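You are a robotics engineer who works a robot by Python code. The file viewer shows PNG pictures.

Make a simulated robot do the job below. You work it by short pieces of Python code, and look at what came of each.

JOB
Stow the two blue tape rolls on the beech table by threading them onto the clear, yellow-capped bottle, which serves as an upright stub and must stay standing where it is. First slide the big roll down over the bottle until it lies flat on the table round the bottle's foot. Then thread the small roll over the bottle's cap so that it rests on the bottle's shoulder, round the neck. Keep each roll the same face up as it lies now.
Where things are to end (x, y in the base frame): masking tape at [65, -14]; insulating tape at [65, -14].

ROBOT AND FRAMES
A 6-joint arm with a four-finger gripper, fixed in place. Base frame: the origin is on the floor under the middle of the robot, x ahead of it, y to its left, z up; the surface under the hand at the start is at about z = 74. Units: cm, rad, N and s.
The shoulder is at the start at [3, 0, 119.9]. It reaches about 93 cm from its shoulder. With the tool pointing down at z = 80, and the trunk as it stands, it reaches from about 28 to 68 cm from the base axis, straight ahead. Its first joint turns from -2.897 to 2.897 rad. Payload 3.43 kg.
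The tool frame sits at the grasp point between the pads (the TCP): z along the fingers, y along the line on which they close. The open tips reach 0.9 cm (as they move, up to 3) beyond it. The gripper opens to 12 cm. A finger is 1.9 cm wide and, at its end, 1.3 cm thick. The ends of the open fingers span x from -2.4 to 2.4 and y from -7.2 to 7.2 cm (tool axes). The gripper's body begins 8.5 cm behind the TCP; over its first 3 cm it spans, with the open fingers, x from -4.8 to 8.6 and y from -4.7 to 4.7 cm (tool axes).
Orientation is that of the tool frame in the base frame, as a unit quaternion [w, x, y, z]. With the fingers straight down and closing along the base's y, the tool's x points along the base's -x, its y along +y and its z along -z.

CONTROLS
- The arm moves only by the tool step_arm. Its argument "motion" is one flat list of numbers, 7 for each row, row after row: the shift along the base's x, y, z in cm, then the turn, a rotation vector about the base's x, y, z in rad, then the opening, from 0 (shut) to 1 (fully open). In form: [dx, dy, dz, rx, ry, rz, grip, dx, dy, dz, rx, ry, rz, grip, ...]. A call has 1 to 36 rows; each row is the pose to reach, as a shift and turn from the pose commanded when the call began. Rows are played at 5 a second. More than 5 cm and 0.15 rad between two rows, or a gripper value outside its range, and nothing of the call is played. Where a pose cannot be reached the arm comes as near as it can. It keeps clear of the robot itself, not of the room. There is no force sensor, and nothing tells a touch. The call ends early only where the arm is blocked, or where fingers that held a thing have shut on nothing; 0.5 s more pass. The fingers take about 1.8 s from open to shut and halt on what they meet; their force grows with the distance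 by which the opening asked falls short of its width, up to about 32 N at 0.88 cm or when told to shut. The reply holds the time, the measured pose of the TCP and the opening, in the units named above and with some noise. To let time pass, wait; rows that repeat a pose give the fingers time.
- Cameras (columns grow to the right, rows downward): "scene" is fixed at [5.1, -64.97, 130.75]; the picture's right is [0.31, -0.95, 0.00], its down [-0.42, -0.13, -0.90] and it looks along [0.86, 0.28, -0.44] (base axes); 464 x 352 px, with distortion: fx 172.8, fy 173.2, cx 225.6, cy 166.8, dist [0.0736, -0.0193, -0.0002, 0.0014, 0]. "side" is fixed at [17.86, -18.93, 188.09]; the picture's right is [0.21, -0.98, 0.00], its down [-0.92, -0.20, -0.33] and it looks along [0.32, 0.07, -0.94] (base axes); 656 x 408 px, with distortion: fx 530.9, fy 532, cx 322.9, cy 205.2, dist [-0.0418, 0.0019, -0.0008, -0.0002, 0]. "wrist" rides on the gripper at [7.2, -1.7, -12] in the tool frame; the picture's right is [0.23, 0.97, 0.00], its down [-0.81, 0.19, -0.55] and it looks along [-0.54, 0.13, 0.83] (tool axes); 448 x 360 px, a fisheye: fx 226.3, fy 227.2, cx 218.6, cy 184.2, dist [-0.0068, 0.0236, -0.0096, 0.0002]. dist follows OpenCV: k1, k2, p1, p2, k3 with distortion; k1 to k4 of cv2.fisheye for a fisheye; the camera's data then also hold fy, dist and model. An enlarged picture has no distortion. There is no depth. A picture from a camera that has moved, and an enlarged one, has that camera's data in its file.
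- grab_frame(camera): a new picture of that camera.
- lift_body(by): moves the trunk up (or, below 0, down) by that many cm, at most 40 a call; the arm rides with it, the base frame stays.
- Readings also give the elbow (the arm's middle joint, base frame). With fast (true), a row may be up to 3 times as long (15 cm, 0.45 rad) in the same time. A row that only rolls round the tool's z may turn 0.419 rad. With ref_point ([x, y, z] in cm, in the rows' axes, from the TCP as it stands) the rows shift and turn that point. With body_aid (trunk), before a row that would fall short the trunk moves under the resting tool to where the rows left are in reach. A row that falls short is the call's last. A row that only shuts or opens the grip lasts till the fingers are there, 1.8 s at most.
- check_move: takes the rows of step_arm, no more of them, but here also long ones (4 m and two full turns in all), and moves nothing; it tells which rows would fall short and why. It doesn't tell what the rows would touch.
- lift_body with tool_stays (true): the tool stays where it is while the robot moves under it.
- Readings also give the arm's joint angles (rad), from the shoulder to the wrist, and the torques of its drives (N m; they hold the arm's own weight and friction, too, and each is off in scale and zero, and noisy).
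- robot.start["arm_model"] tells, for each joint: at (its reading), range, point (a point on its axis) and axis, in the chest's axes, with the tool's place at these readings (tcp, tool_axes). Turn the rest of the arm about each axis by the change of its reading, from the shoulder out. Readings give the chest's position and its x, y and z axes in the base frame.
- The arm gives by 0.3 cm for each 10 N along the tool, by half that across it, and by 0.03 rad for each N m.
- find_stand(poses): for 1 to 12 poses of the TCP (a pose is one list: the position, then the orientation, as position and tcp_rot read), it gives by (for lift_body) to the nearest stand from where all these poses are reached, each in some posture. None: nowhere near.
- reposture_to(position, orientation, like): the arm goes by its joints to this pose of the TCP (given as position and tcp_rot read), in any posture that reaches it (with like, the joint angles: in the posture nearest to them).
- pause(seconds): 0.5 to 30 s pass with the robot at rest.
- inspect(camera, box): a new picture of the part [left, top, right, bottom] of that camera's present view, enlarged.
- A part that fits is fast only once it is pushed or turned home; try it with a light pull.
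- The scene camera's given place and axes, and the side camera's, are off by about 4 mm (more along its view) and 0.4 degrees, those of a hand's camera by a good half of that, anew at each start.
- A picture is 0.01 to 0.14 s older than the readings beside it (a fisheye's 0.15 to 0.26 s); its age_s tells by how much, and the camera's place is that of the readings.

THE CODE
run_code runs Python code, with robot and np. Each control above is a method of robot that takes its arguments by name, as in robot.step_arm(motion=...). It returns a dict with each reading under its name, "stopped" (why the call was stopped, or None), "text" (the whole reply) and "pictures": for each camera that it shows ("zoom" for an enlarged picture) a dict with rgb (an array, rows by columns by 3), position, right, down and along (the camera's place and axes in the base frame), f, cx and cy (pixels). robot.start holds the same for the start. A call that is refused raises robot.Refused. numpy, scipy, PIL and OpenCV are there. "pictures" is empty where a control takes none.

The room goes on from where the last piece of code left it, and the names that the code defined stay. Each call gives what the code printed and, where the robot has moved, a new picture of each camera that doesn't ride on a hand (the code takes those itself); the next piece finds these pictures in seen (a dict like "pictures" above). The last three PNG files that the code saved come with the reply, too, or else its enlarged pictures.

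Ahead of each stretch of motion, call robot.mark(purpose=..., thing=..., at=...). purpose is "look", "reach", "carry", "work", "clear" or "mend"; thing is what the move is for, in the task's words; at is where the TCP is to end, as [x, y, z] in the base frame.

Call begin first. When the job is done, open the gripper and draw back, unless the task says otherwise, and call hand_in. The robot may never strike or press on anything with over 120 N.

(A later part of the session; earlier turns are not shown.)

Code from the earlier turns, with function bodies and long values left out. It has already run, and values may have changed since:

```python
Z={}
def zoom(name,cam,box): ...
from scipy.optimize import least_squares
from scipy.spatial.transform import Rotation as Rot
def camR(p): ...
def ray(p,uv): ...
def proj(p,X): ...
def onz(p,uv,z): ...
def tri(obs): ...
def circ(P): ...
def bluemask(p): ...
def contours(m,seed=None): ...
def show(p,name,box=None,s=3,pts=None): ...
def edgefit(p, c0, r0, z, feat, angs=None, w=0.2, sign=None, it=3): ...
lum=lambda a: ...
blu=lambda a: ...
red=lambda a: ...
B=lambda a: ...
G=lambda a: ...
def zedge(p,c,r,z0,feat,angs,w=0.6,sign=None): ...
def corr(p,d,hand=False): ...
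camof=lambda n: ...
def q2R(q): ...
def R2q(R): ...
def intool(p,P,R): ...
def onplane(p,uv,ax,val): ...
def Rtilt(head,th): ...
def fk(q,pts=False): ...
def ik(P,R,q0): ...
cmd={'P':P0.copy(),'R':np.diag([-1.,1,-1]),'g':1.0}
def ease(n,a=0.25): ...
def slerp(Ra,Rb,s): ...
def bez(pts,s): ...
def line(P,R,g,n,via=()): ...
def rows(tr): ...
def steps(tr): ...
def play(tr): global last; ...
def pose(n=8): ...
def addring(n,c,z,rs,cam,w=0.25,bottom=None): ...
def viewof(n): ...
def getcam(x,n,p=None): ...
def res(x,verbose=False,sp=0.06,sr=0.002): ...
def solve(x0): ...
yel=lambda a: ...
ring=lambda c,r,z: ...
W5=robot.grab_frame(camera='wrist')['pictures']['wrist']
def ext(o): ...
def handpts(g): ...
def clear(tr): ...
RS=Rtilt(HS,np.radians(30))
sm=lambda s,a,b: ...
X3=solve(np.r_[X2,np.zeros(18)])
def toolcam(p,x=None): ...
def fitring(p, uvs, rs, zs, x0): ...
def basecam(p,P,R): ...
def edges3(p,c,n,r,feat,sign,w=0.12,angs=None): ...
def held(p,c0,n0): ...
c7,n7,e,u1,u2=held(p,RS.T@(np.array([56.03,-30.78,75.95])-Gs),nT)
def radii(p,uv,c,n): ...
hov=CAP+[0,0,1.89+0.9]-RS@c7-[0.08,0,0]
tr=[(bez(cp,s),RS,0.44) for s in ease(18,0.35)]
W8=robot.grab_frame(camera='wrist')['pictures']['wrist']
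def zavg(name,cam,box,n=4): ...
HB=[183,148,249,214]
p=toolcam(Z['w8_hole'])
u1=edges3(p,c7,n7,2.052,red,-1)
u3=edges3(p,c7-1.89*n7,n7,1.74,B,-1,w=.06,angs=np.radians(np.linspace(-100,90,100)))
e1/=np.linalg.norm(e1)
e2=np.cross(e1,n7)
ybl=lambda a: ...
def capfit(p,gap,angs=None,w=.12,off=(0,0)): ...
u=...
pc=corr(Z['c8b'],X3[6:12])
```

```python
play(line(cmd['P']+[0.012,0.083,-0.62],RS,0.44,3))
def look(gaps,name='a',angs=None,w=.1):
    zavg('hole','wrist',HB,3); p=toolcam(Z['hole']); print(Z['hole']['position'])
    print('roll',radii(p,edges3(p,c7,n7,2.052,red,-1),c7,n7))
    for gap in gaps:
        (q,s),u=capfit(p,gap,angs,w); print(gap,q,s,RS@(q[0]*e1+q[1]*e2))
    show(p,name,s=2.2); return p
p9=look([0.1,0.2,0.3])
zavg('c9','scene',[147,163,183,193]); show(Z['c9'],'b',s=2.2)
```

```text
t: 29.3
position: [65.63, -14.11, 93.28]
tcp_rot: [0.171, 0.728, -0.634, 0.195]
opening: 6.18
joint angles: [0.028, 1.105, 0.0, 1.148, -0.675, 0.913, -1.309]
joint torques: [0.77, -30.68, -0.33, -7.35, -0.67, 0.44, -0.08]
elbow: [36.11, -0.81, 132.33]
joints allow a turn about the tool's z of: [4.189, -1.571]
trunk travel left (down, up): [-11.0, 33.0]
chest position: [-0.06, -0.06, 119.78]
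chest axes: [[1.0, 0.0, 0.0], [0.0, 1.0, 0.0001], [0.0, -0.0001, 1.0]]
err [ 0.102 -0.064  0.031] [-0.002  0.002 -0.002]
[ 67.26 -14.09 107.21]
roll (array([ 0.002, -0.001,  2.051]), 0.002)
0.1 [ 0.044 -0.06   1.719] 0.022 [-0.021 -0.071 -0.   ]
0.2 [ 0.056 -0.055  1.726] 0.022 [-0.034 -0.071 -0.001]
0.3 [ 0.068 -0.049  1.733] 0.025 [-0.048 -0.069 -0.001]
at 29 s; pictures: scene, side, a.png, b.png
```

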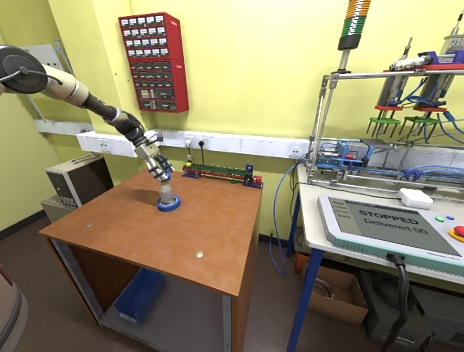

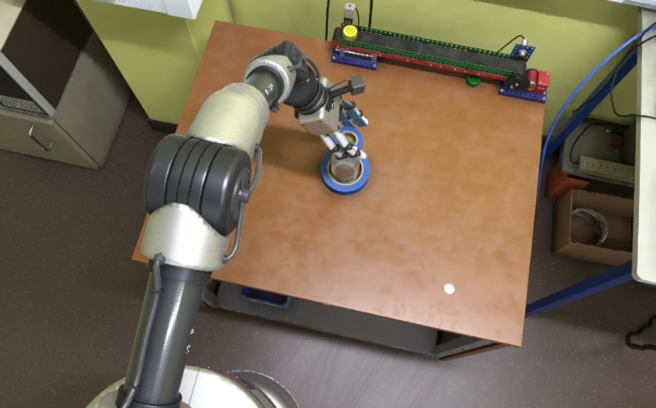

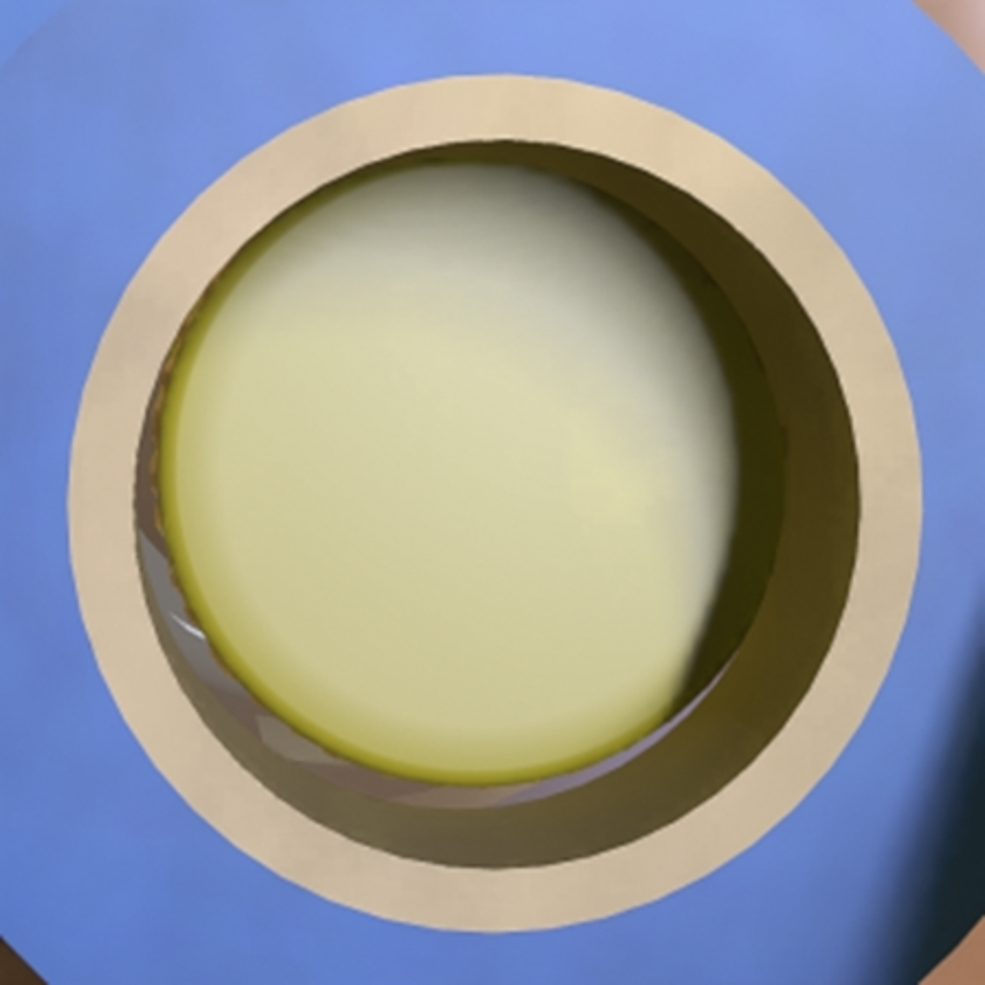

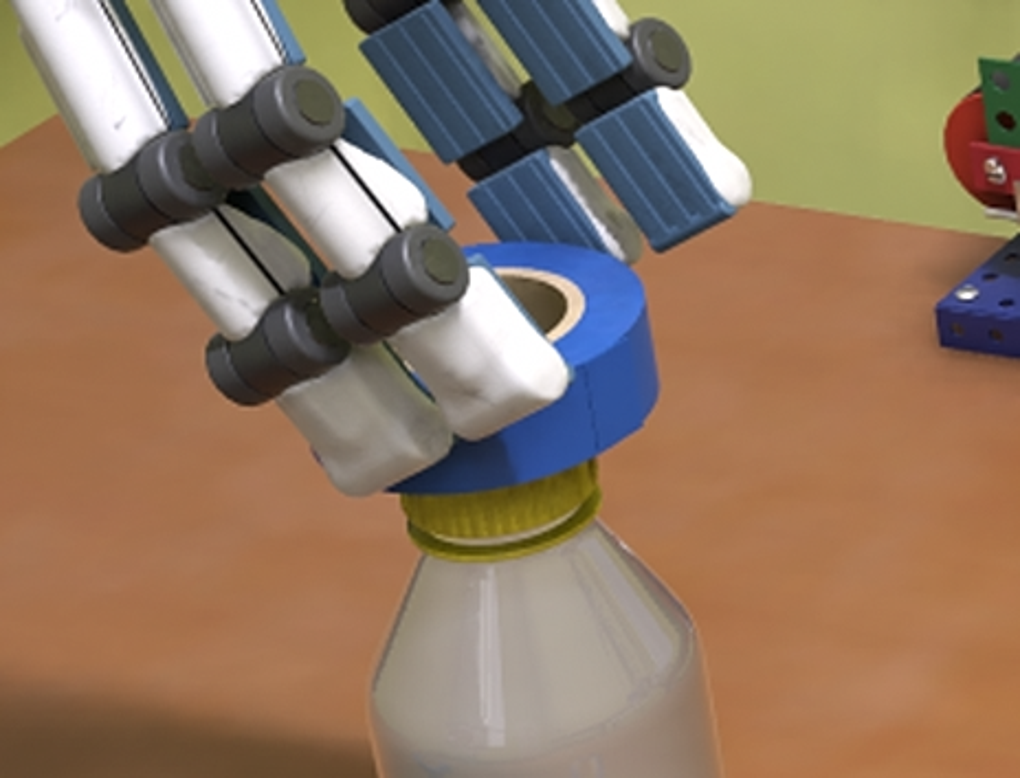

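```python
for gap in [0.1,0.2,0.3,0.4]:
    (q,s),u=capfit(p9,gap,np.radians(np.linspace(55,200,120)),w=.07,off=(0.1,-0.1)); print(gap,q,s,RS@(q[0]*e1+q[1]*e2))
show(p9,'a',s=2.2,pts=[(u,(255,0,0))])
for j in ([0.03, 1.093, 0.0, 1.154, -0.672, 0.92, -1.314],last['joint angles']): print(fk(j)[0])
print(last['joint angles'],last['position'])
```

```text
0.1 [ 0.103 -0.103  1.735] 0.008 [-0.063 -0.131 -0.001]
0.2 [ 0.114 -0.1    1.746] 0.008 [-0.074 -0.132 -0.001]
0.3 [ 0.125 -0.095  1.756] 0.008 [-0.086 -0.131 -0.001]
0.4 [ 0.133 -0.09   1.764] 0.009 [-0.095 -0.129 -0.001]
[ 65.475 -14.214  93.772]
[ 65.605 -14.072  93.202]
[0.028, 1.105, 0.0, 1.148, -0.675, 0.913, -1.309] [65.63, -14.11, 93.28]
at 29 s; pictures: a.png
```

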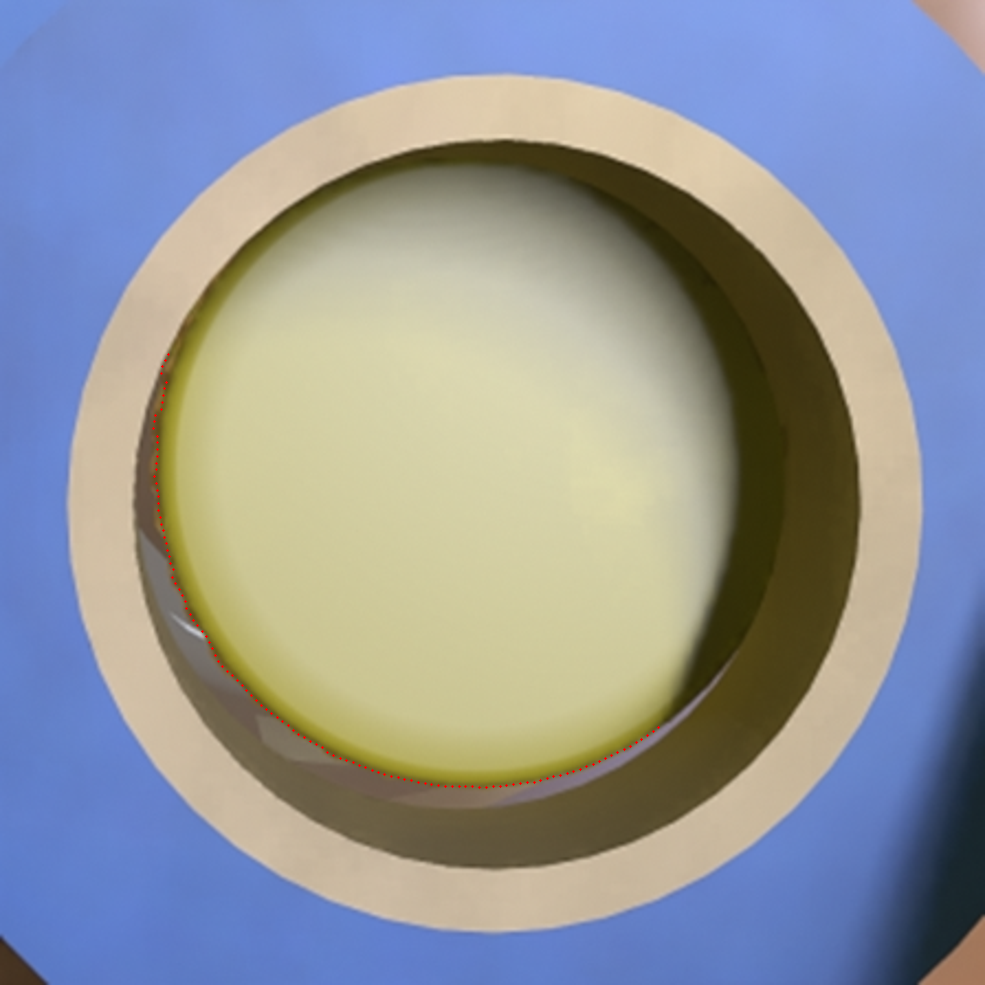

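```python
zavg('hole','wrist',HB,3); p=toolcam(Z['hole'])
(q,s),u=capfit(p,0.25,np.radians(np.linspace(55,200,120)),w=.07,off=(0.1,-0.1)); d=RS@(q[0]*e1+q[1]*e2); print(q,s,d)
play(line(cmd['P']+[d[0],d[1],-0.08],RS,0.44,3))
p10=look([0.1,0.2])
```

```text
[ 0.119 -0.097  1.751] 0.008 [-0.08  -0.131 -0.001]
t: 30.0
position: [65.54, -14.17, 93.19]
tcp_rot: [0.171, 0.728, -0.634, 0.195]
opening: 6.18
joint angles: [0.03, 1.105, 0.0, 1.155, -0.679, 0.909, -1.304]
joint torques: [0.73, -31.37, -0.35, -7.31, -0.64, 0.53, -0.1]
elbow: [35.94, -1.0, 132.71]
joints allow a turn about the tool's z of: [4.189, -1.571]
trunk travel left (down, up): [-11.0, 33.0]
chest position: [-0.06, -0.05, 119.78]
chest axes: [[1.0, 0.0, 0.0], [0.0, 1.0, 0.0], [0.0, 0.0, 1.0]]
err [0.092 0.007 0.021] [-0.002  0.002 -0.002]
[ 67.2  -14.03 107.08]
roll (array([ 0.002, -0.001,  2.051]), 0.002)
0.1 [ 0.012 -0.023  1.732] 0.02 [-0.004 -0.026 -0.   ]
0.2 [ 0.021 -0.018  1.743] 0.019 [-0.014 -0.024 -0.   ]
at 30 s; pictures: scene, side, a.png
```

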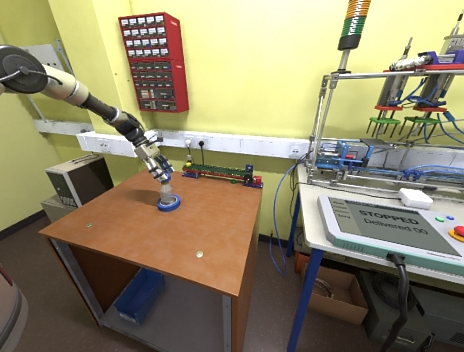

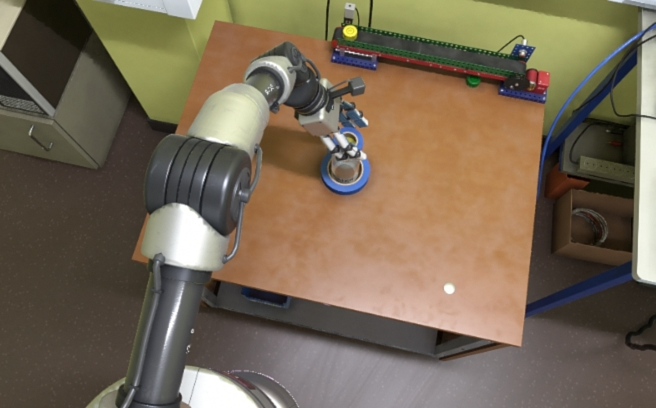

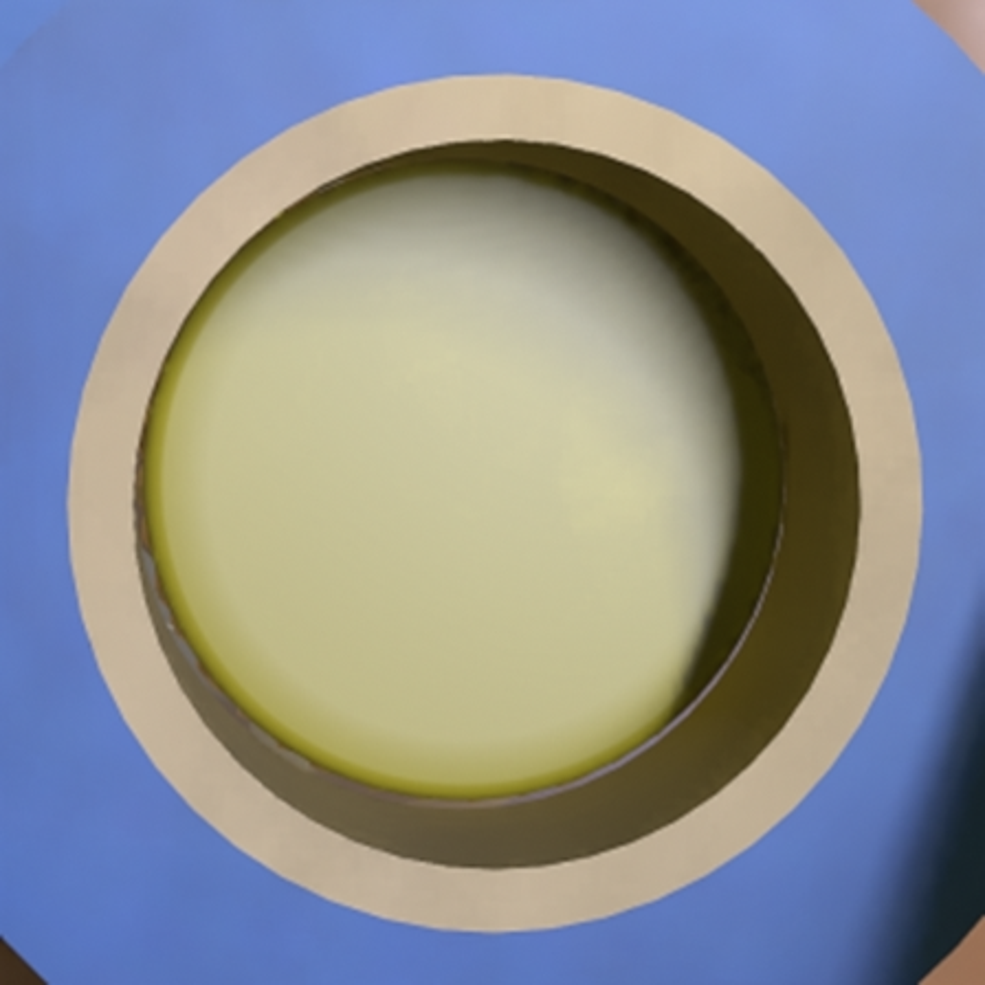

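```python
(q,s),u=capfit(p10,0.17,np.radians(np.linspace(0,175,120)),w=.04,off=(0.03,-0.02)); d=RS@(q[0]*e1+q[1]*e2); print(q,s,d)
a=cmd['P']+[d[0],d[1],0]
play([(a+[0,0,dz],RS,0.44) for dz in (-0.04,-0.15,-0.3,-0.42)])
p11=look([-0.25,0.0])
zavg('c11','scene',[147,163,183,193]); show(Z['c11'],'b',s=2.2)
```

```text
[ 0.033 -0.014  1.728] 0.003 [-0.026 -0.024 -0.   ]
t: 31.1
position: [65.59, -14.17, 93.16]
tcp_rot: [0.168, 0.728, -0.634, 0.198]
opening: 6.18
joint angles: [0.03, 1.107, 0.0, 1.155, -0.681, 0.904, -1.3]
joint torques: [-0.02, -24.89, -0.29, -5.42, 0.06, 0.36, -0.12]
elbow: [36.24, -0.73, 132.33]
joints allow a turn about the tool's z of: [4.189, -1.571]
trunk travel left (down, up): [-11.0, 33.0]
chest position: [-0.05, 0.07, 119.83]
chest axes: [[1.0, 0.0, 0.0006], [0.0, 1.0, -0.0001], [-0.0006, 0.0001, 1.0]]
err [0.168 0.031 0.411] [-0.001 -0.007 -0.   ]
[ 67.13 -13.95 107.23]
roll (array([ 0.002, -0.001,  2.051]), 0.002)
-0.25 [-0.074 -0.029  1.707] 0.02 [ 0.079 -0.003  0.   ]
0.0 [-0.059 -0.018  1.732] 0.018 [0.062 0.003 0.   ]
at 31 s; pictures: scene, side, a.png, b.png
```

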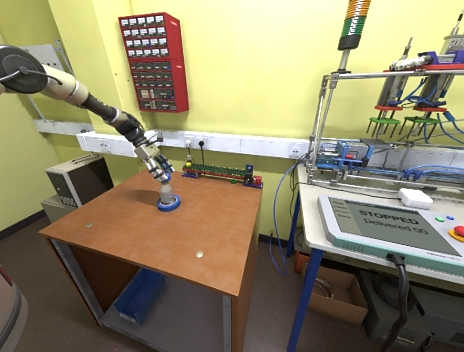

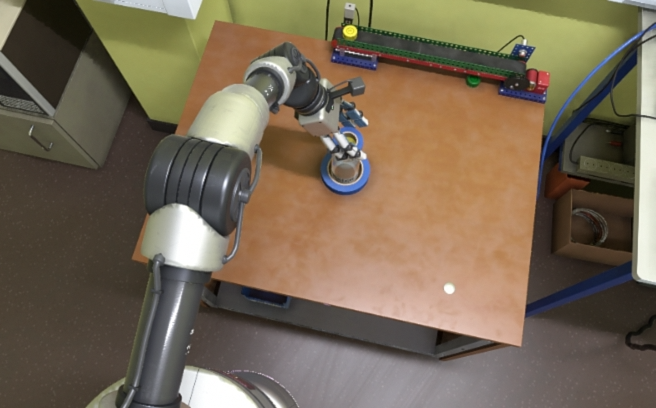

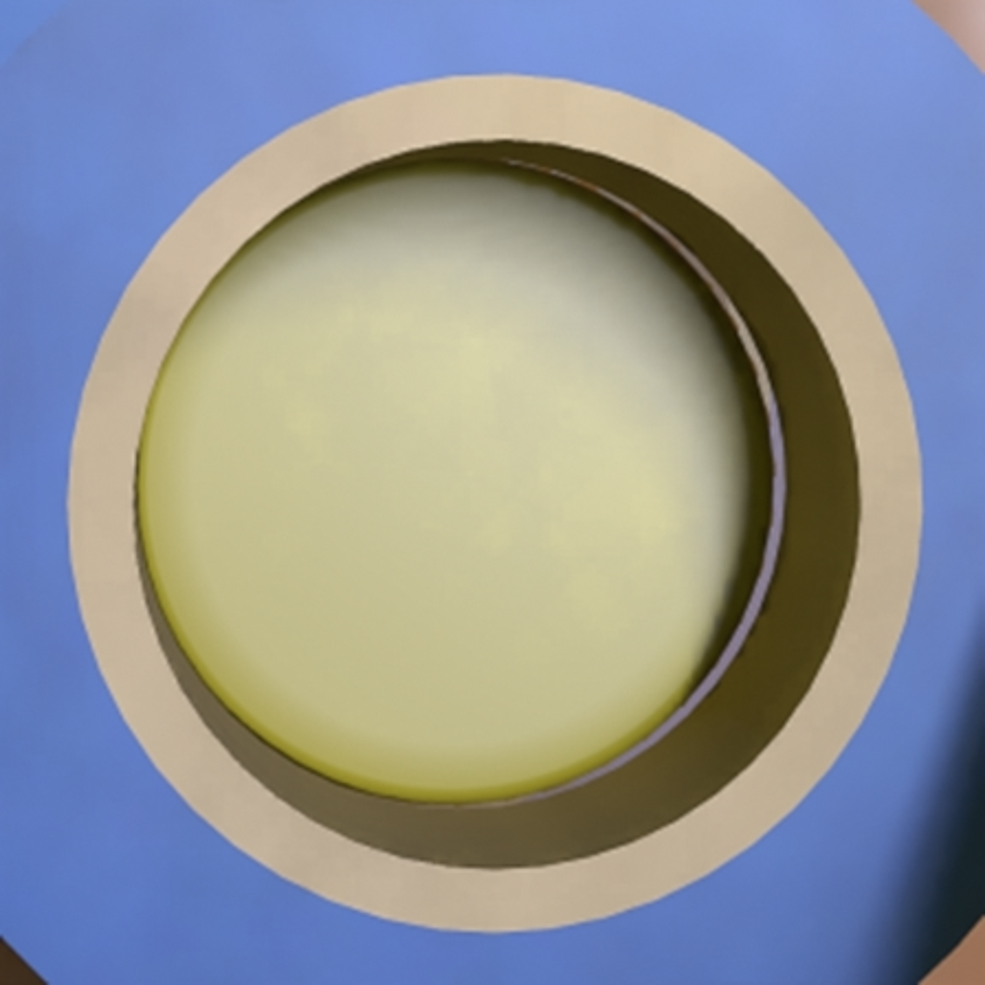

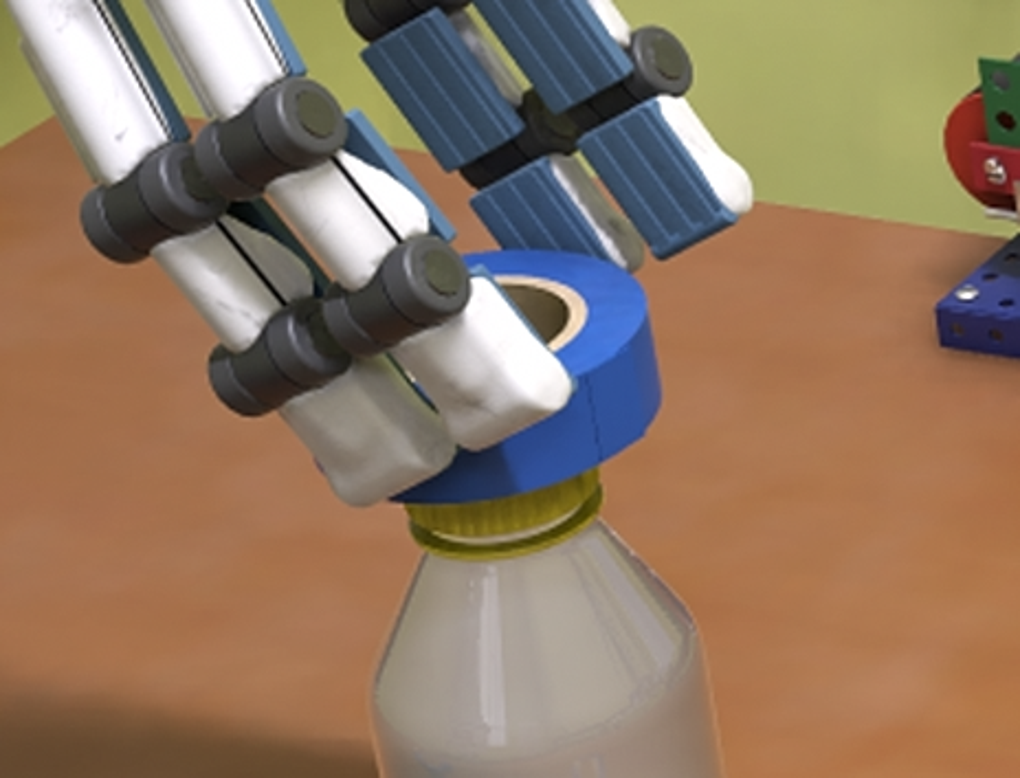

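```python
hb=RS.T@np.array([-0.06,0.42,-3.95])
K=np.array([65.45,-14.20,93.06])+RS@hb     # cap's top centre in commanded terms
def at(dx,dy,dz,al,g=0.44,yaw=0):
    R=Rot.from_rotvec([0,-al,0]).as_matrix()@Rot.from_rotvec([0,0,yaw]).as_matrix()@RS
    return (K+[dx,dy,dz]-R@hb,R,g)
tr=[at(-0.03,0,0.06,0.0),at(-0.12,0,0.12,0.05),at(-0.15,0,0.10,0.11),at(-0.13,0,0.07,0.16),at(-0.04,0,0.05,0.17),at(0.06,0,0.02,0.17),at(0.14,0,0.0,0.17)]
robot.mark(purpose='mend',thing='small blue tape roll (insulating tape)',at=[float(v) for v in tr[-1][0]])
play(tr)
p12=look([0.0])
zavg('c12','scene',[147,163,183,193]); show(Z['c12'],'b',s=2.2)
```

```text
t: 32.7
position: [64.99, -14.15, 93.07]
tcp_rot: [0.117, 0.71, -0.646, 0.256]
opening: 6.18
joint angles: [0.031, 1.012, 0.0, 1.388, -0.885, 0.686, -1.009]
joint torques: [1.18, -28.78, -0.37, -7.37, -0.45, 0.62, -0.09]
elbow: [34.81, -1.23, 135.63]
joints allow a turn about the tool's z of: [4.014, -1.92]
trunk travel left (down, up): [-11.0, 33.0]
chest position: [0.02, -0.04, 119.88]
chest axes: [[1.0, 0.0, 0.0], [0.0, 1.0, 0.0], [0.0, 0.0, 1.0]]
err [0.069 0.05  0.057] [-0.001  0.003 -0.001]
[ 64.31 -14.08 107.16]
roll (array([ 0.003, -0.004,  2.051]), 0.002)
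0.0 [-0.014  0.013  1.748] 0.022 [0.009 0.017 0.   ]
at 33 s; pictures: scene, side, a.png, b.png
```

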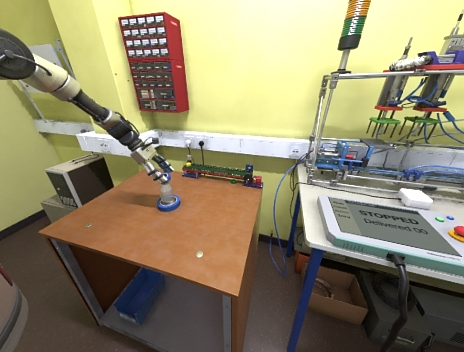

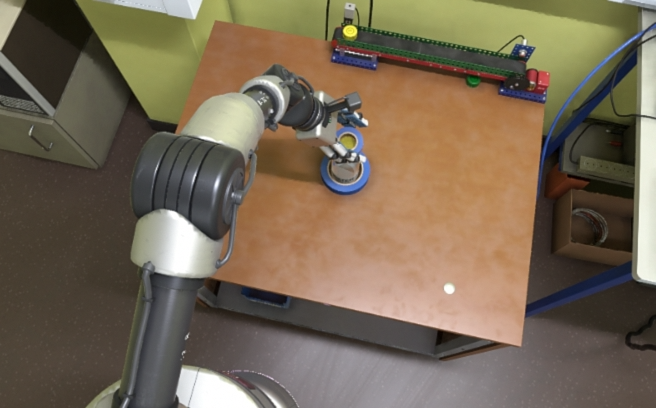

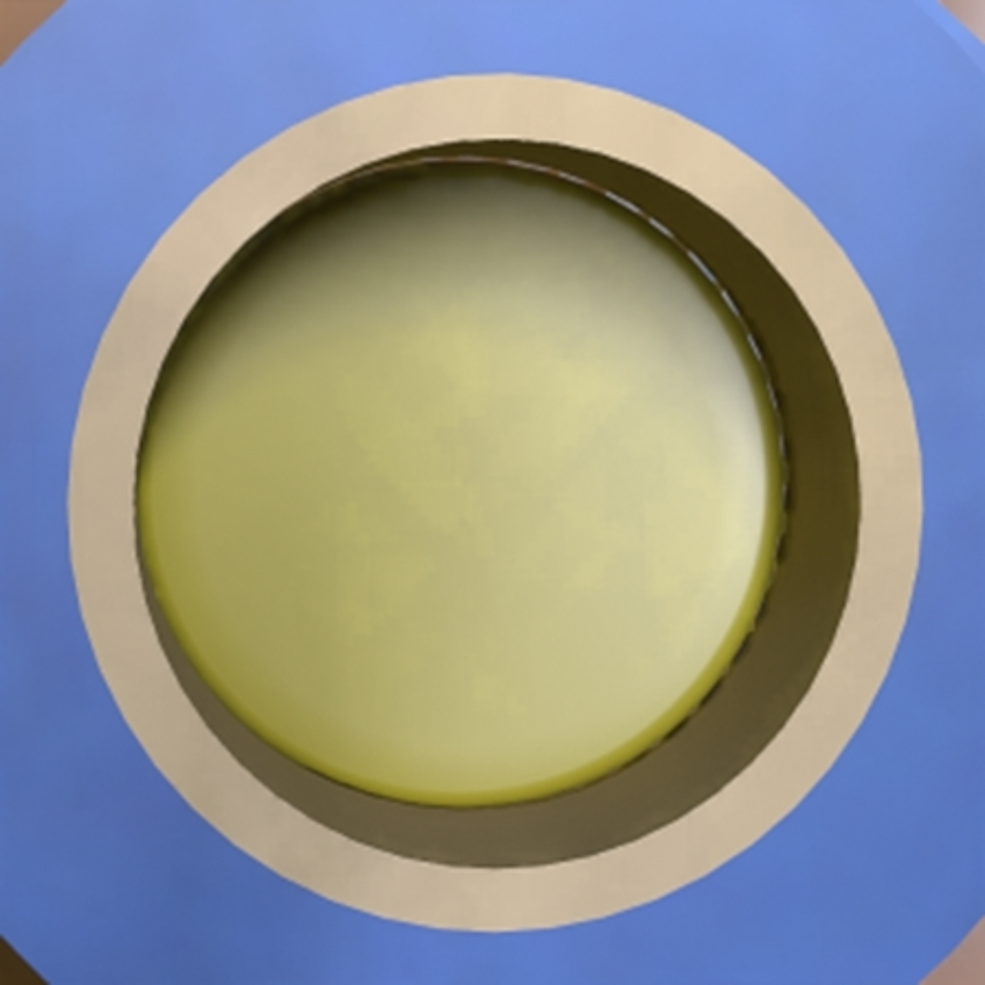

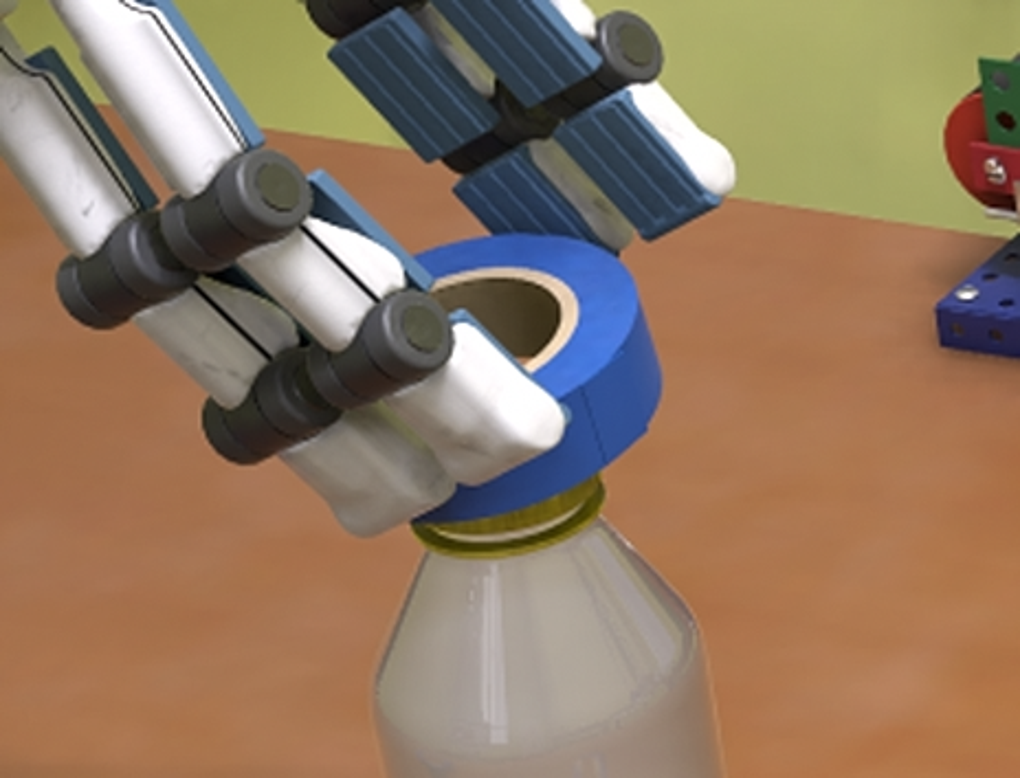

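```python
tr=[at(0.14,0,-0.01,0.15),at(0.14,0,-0.06,0.11),at(0.14,0,-0.11,0.07),at(0.13,0,-0.17,0.04),at(0.11,0,-0.26,0.015),at(0.08,0,-0.38,0.0)]
robot.mark(purpose='work',thing='small blue tape roll (insulating tape)',at=[65.48,-14.2,91.0])
play(tr)
p13=look([-0.38,0.0])
zavg('c13','scene',[147,163,183,193]); show(Z['c13'],'b',s=2.2)
```

```text
t: 34.3
position: [65.71, -14.14, 92.85]
tcp_rot: [0.169, 0.729, -0.635, 0.194]
opening: 6.18
joint angles: [0.031, 1.115, 0.0, 1.14, -0.668, 0.909, -1.314]
joint torques: [0.62, -28.41, -0.29, -7.21, -0.22, 0.19, -0.08]
elbow: [36.14, -1.05, 132.03]
joints allow a turn about the tool's z of: [4.189, -1.571]
trunk travel left (down, up): [-11.0, 33.0]
chest position: [-0.0, -0.04, 119.89]
chest axes: [[1.0, 0.0, 0.0002], [0.0, 1.0, 0.0], [-0.0002, 0.0, 1.0]]
err [0.18 0.06 0.17] [ 0.003  0.    -0.002]
[ 67.28 -14.17 106.89]
roll (array([ 0.003, -0.006,  2.051]), 0.002)
-0.38 [-0.027 -0.016  1.732] 0.022 [ 0.031 -0.006  0.   ]
0.0 [0.015 0.008 1.765] 0.016 [-0.017  0.003 -0.   ]
at 34 s; pictures: scene, side, a.png, b.png
```

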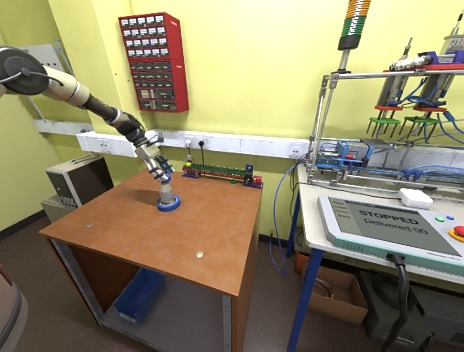

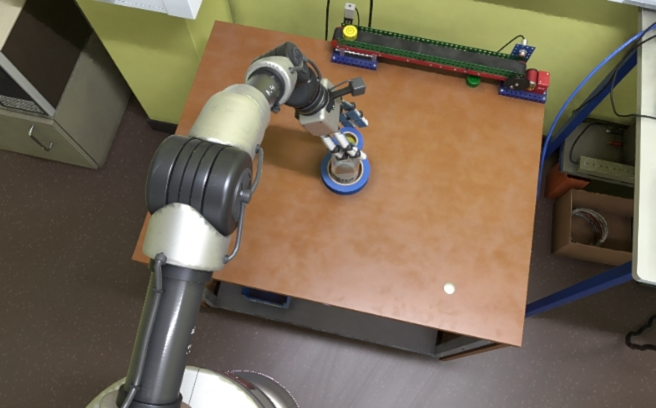

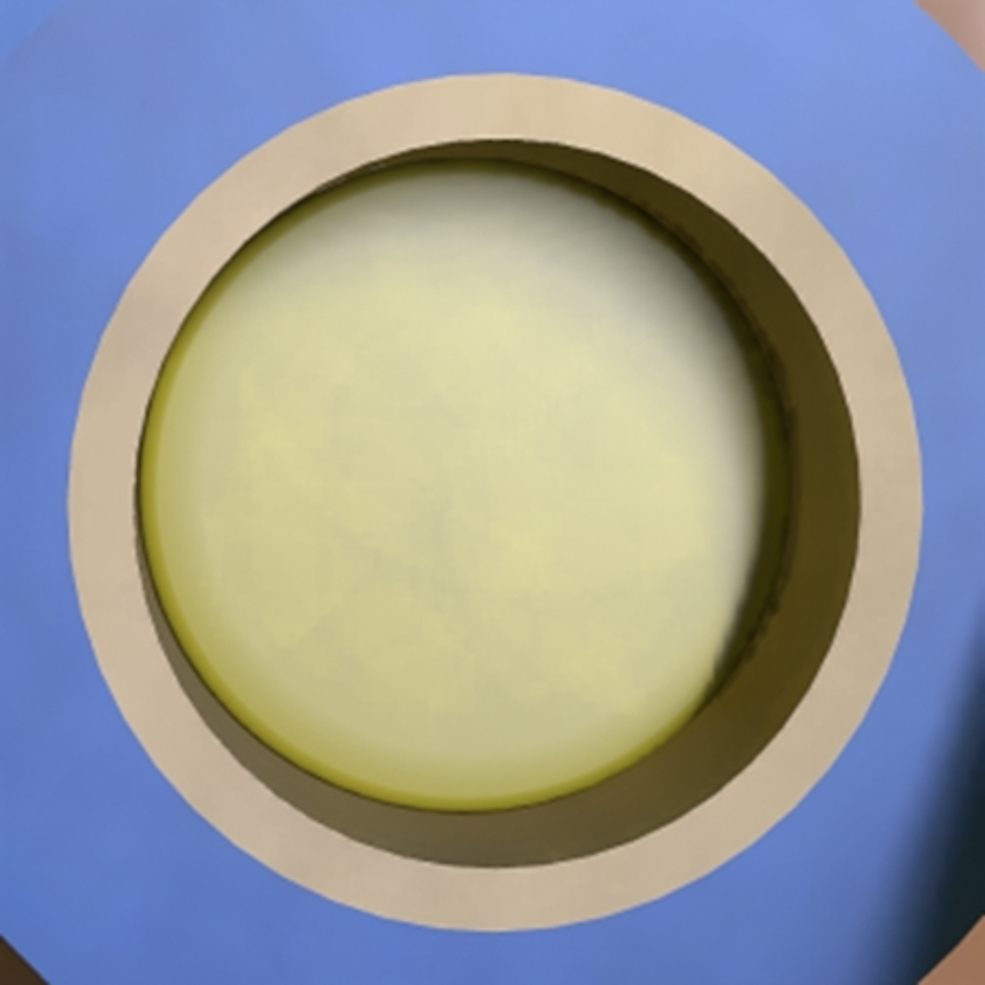

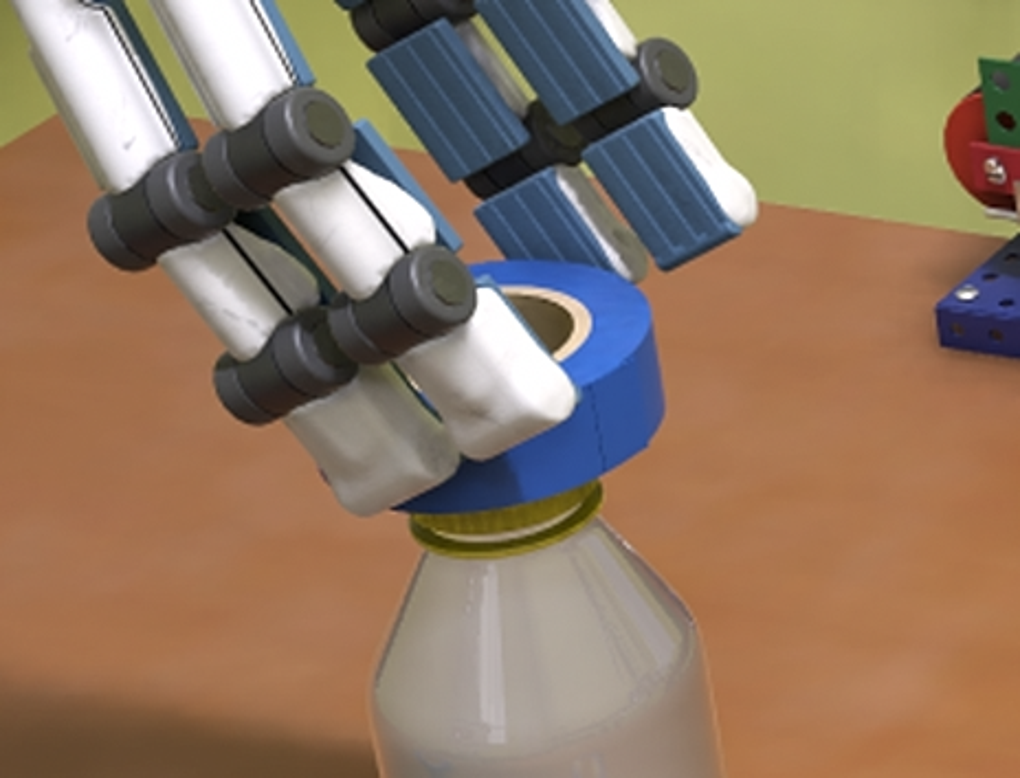

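```python
play([at(0.06,0,-0.5,0),at(0.03,0,-0.7,0),at(0.02,0,-0.9,0)])
p14=look([-0.8])
zavg('c14','scene',[147,163,183,193]); show(Z['c14'],'b',s=2.2)
```

```text
t: 35.2
position: [65.5, -14.24, 92.0]
tcp_rot: [0.168, 0.729, -0.635, 0.195]
opening: 6.18
joint angles: [0.033, 1.122, 0.0, 1.152, -0.681, 0.894, -1.299]
joint torques: [0.58, -31.35, -0.2, -7.35, -0.75, 0.47, -0.07]
elbow: [36.67, -1.08, 131.82]
joints allow a turn about the tool's z of: [4.189, -1.571]
trunk travel left (down, up): [-11.0, 33.0]
chest position: [0.01, -0.04, 119.88]
chest axes: [[1.0, 0.0, 0.0001], [0.0, 1.0, 0.0], [-0.0001, 0.0, 1.0]]
err [ 0.03 -0.04 -0.16] [ 0.004 -0.002 -0.001]
[ 67.21 -14.29 106.16]
roll (array([ 0.003, -0.007,  2.051]), 0.002)
-0.8 [-0.016 -0.005  1.757] 0.019 [0.017 0.001 0.   ]
at 35 s; pictures: scene, side, a.png, b.png
```

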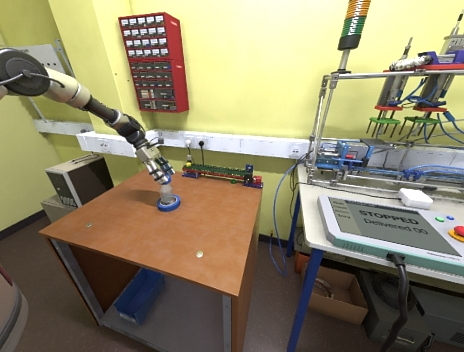

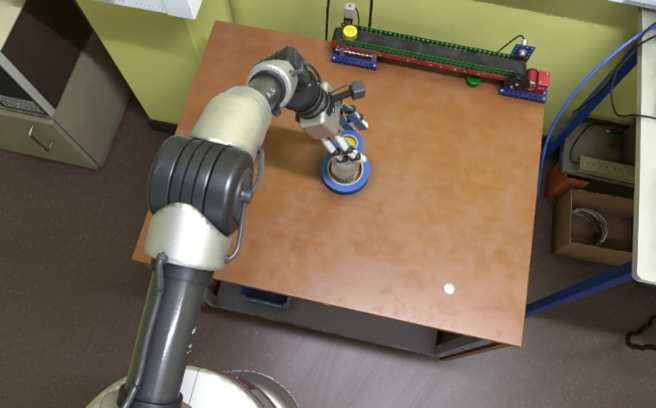

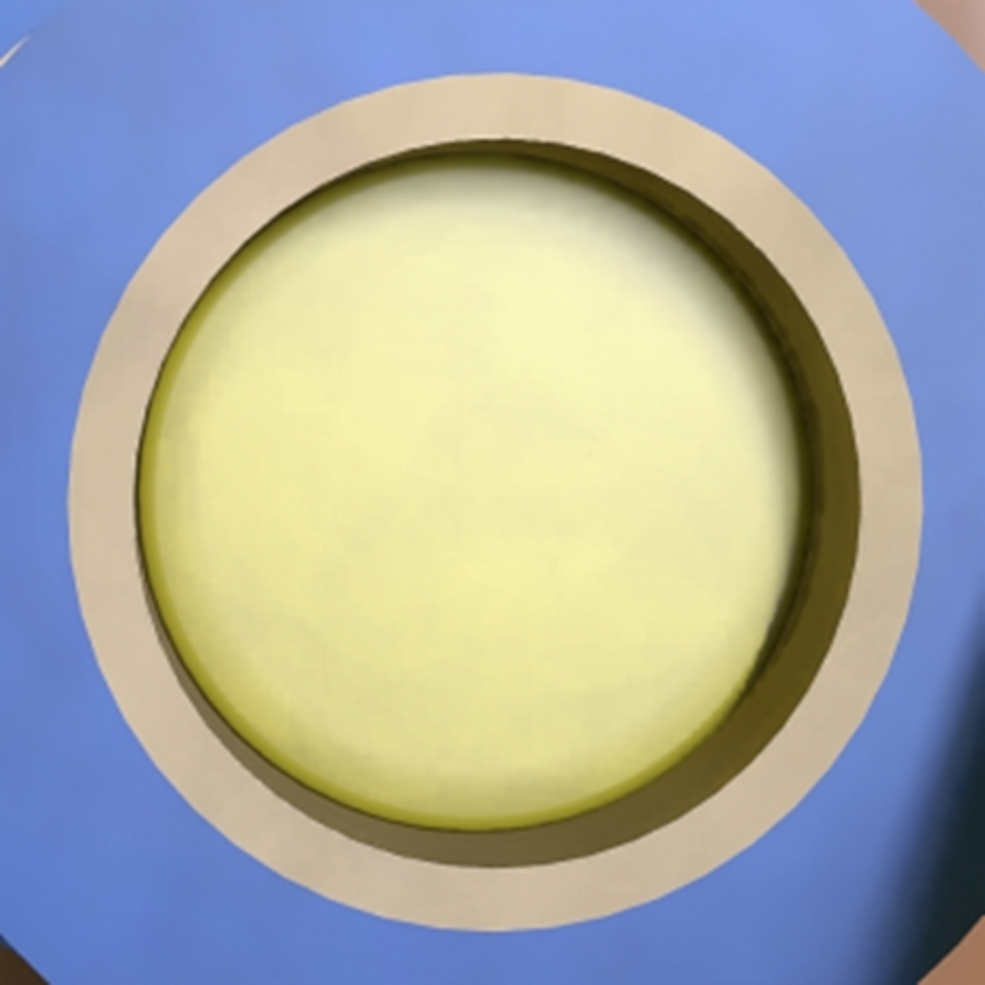

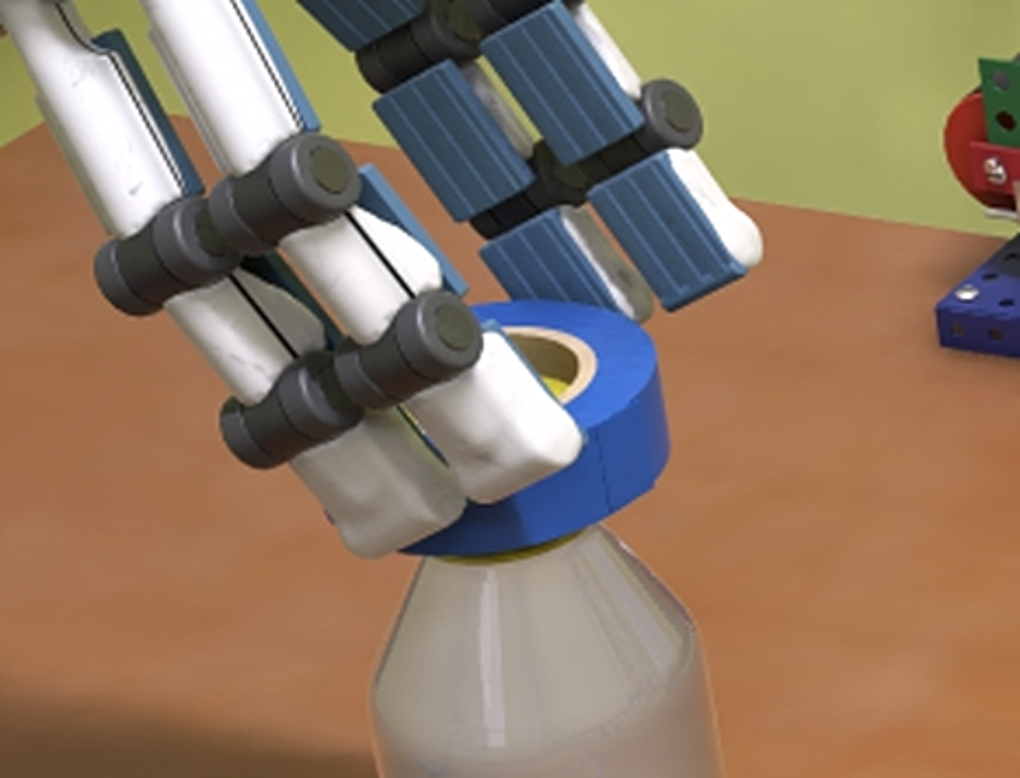

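```python
def conefit(p,uvs,c):
    D=ray(p,uvs); o=p['position']
    def r(x):
        out=[]
        for d in D:
            s0=(np.r_[c,86]-o)@d; s=np.linspace(s0-5,s0+5,2001); X=o+s[:,None]*d
            out.append((np.hypot(*(X[:,:2]-c).T)-(1.745+x[1]*(x[0]-X[:,2]))).min())
        return out
    f=least_squares(r,[87,0.4]); return f.x,f.fun
print(conefit(corr(Z['c_bot'],X3[6:12]),(np.array([(160,245),(114,358),(341,208),(428,298)])+.5)/3-.5+[130,30],X3[31:33]))
print(conefit(getcam(X3,'w5_x',W5),(np.array([(470,52),(365,165),(664,130),(660,215)])+.5)/2-.5,X3[31:33]))
```

```text
(array([86.198,  0.524]), array([-0.027, -0.044,  0.029,  0.042]))
(array([86.376,  0.492]), array([-0.067, -0.024,  0.033,  0.057]))
at 35 s; pictures: none, as the robot has not moved
```

```python
robot.mark(purpose='carry',thing='small blue tape roll (insulating tape)',at=[65.47,-14.2,90.2])
dz=-0.9
for tgt in (-1.5,-2.0,-2.45,-2.85,-3.15):
    play([at(0.01,0,(dz+tgt)/2,0),at(0.01,0,tgt,0)]); dz=tgt
    if last['joint torques'][1]>-28.8 or last['stopped']: break
print(dz)
p15=look([-1.89])
zavg('c15','scene',[147,165,183,195]); show(Z['c15'],'b',s=2.2)
```

```text
t: 36.0
position: [65.51, -14.11, 91.52]
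tcp_rot: [0.168, 0.728, -0.635, 0.195]
opening: 6.18
joint angles: [0.031, 1.133, 0.0, 1.147, -0.684, 0.888, -1.292]
joint torques: [-0.14, -30.66, -0.19, -7.36, -0.69, 0.48, -0.1]
elbow: [36.71, -1.19, 131.47]
joints allow a turn about the tool's z of: [4.189, -1.571]
trunk travel left (down, up): [-11.0, 33.0]
chest position: [0.02, -0.04, 119.89]
chest axes: [[1.0, 0.0, 0.0], [0.0, 1.0, 0.0], [0.0, 0.0, 1.0]]
err [ 0.05  0.09 -0.04] [ 0.003 -0.003 -0.003]
t: 36.8
position: [65.61, -14.27, 91.06]
tcp_rot: [0.168, 0.728, -0.635, 0.195]
opening: 6.18
joint angles: [0.033, 1.143, 0.0, 1.141, -0.686, 0.885, -1.288]
joint torques: [0.07, -30.57, -0.31, -7.53, -0.57, 0.49, -0.09]
elbow: [36.62, -0.98, 131.26]
joints allow a turn about the tool's z of: [4.189, -1.571]
trunk travel left (down, up): [-11.0, 33.0]
chest position: [0.03, -0.05, 119.89]
chest axes: [[1.0, 0.0, -0.0001], [0.0, 1.0, 0.0001], [0.0001, -0.0001, 1.0]]
err [ 0.15 -0.07  0.  ] [ 0.003 -0.003 -0.003]
t: 37.6
position: [65.66, -14.15, 90.64]
tcp_rot: [0.168, 0.728, -0.635, 0.195]
opening: 6.18
joint angles: [0.033, 1.154, 0.0, 1.136, -0.688, 0.881, -1.285]
joint torques: [0.36, -31.1, -0.6, -7.44, -0.66, 0.5, -0.1]
elbow: [36.93, -0.9, 130.97]
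joints allow a turn about the tool's z of: [4.189, -1.745]
trunk travel left (down, up): [-11.0, 33.0]
chest position: [0.03, -0.04, 119.88]
chest axes: [[1.0, 0.0, -0.0001], [0.0, 1.0, 0.0], [0.0001, 0.0, 1.0]]
err [0.2  0.05 0.03] [ 0.003 -0.003 -0.003]
t: 38.2
position: [65.66, -14.29, 90.48]
tcp_rot: [0.168, 0.728, -0.635, 0.195]
opening: 6.18
joint angles: [0.033, 1.157, 0.0, 1.131, -0.689, 0.881, -1.285]
joint torques: [-0.02, -25.78, -0.32, -6.02, 0.08, 0.33, -0.14]
elbow: [36.71, -0.96, 130.74]
joints allow a turn about the tool's z of: [4.189, -1.745]
trunk travel left (down, up): [-11.0, 33.0]
chest position: [-0.03, -0.03, 119.89]
chest axes: [[1.0, 0.0, 0.0005], [0.0, 1.0, -0.0001], [-0.0005, 0.0001, 1.0]]
err [ 0.2  -0.09  0.27] [ 0.003 -0.003 -0.003]
-2.85
[ 67.24 -14.19 104.44]
roll (array([ 0.003, -0.006,  2.051]), 0.002)
-1.89 [-0.1   -0.039  1.76 ] 0.073 [ 0.107 -0.003  0.   ]
at 38 s; pictures: scene, side, a.png, b.png
```

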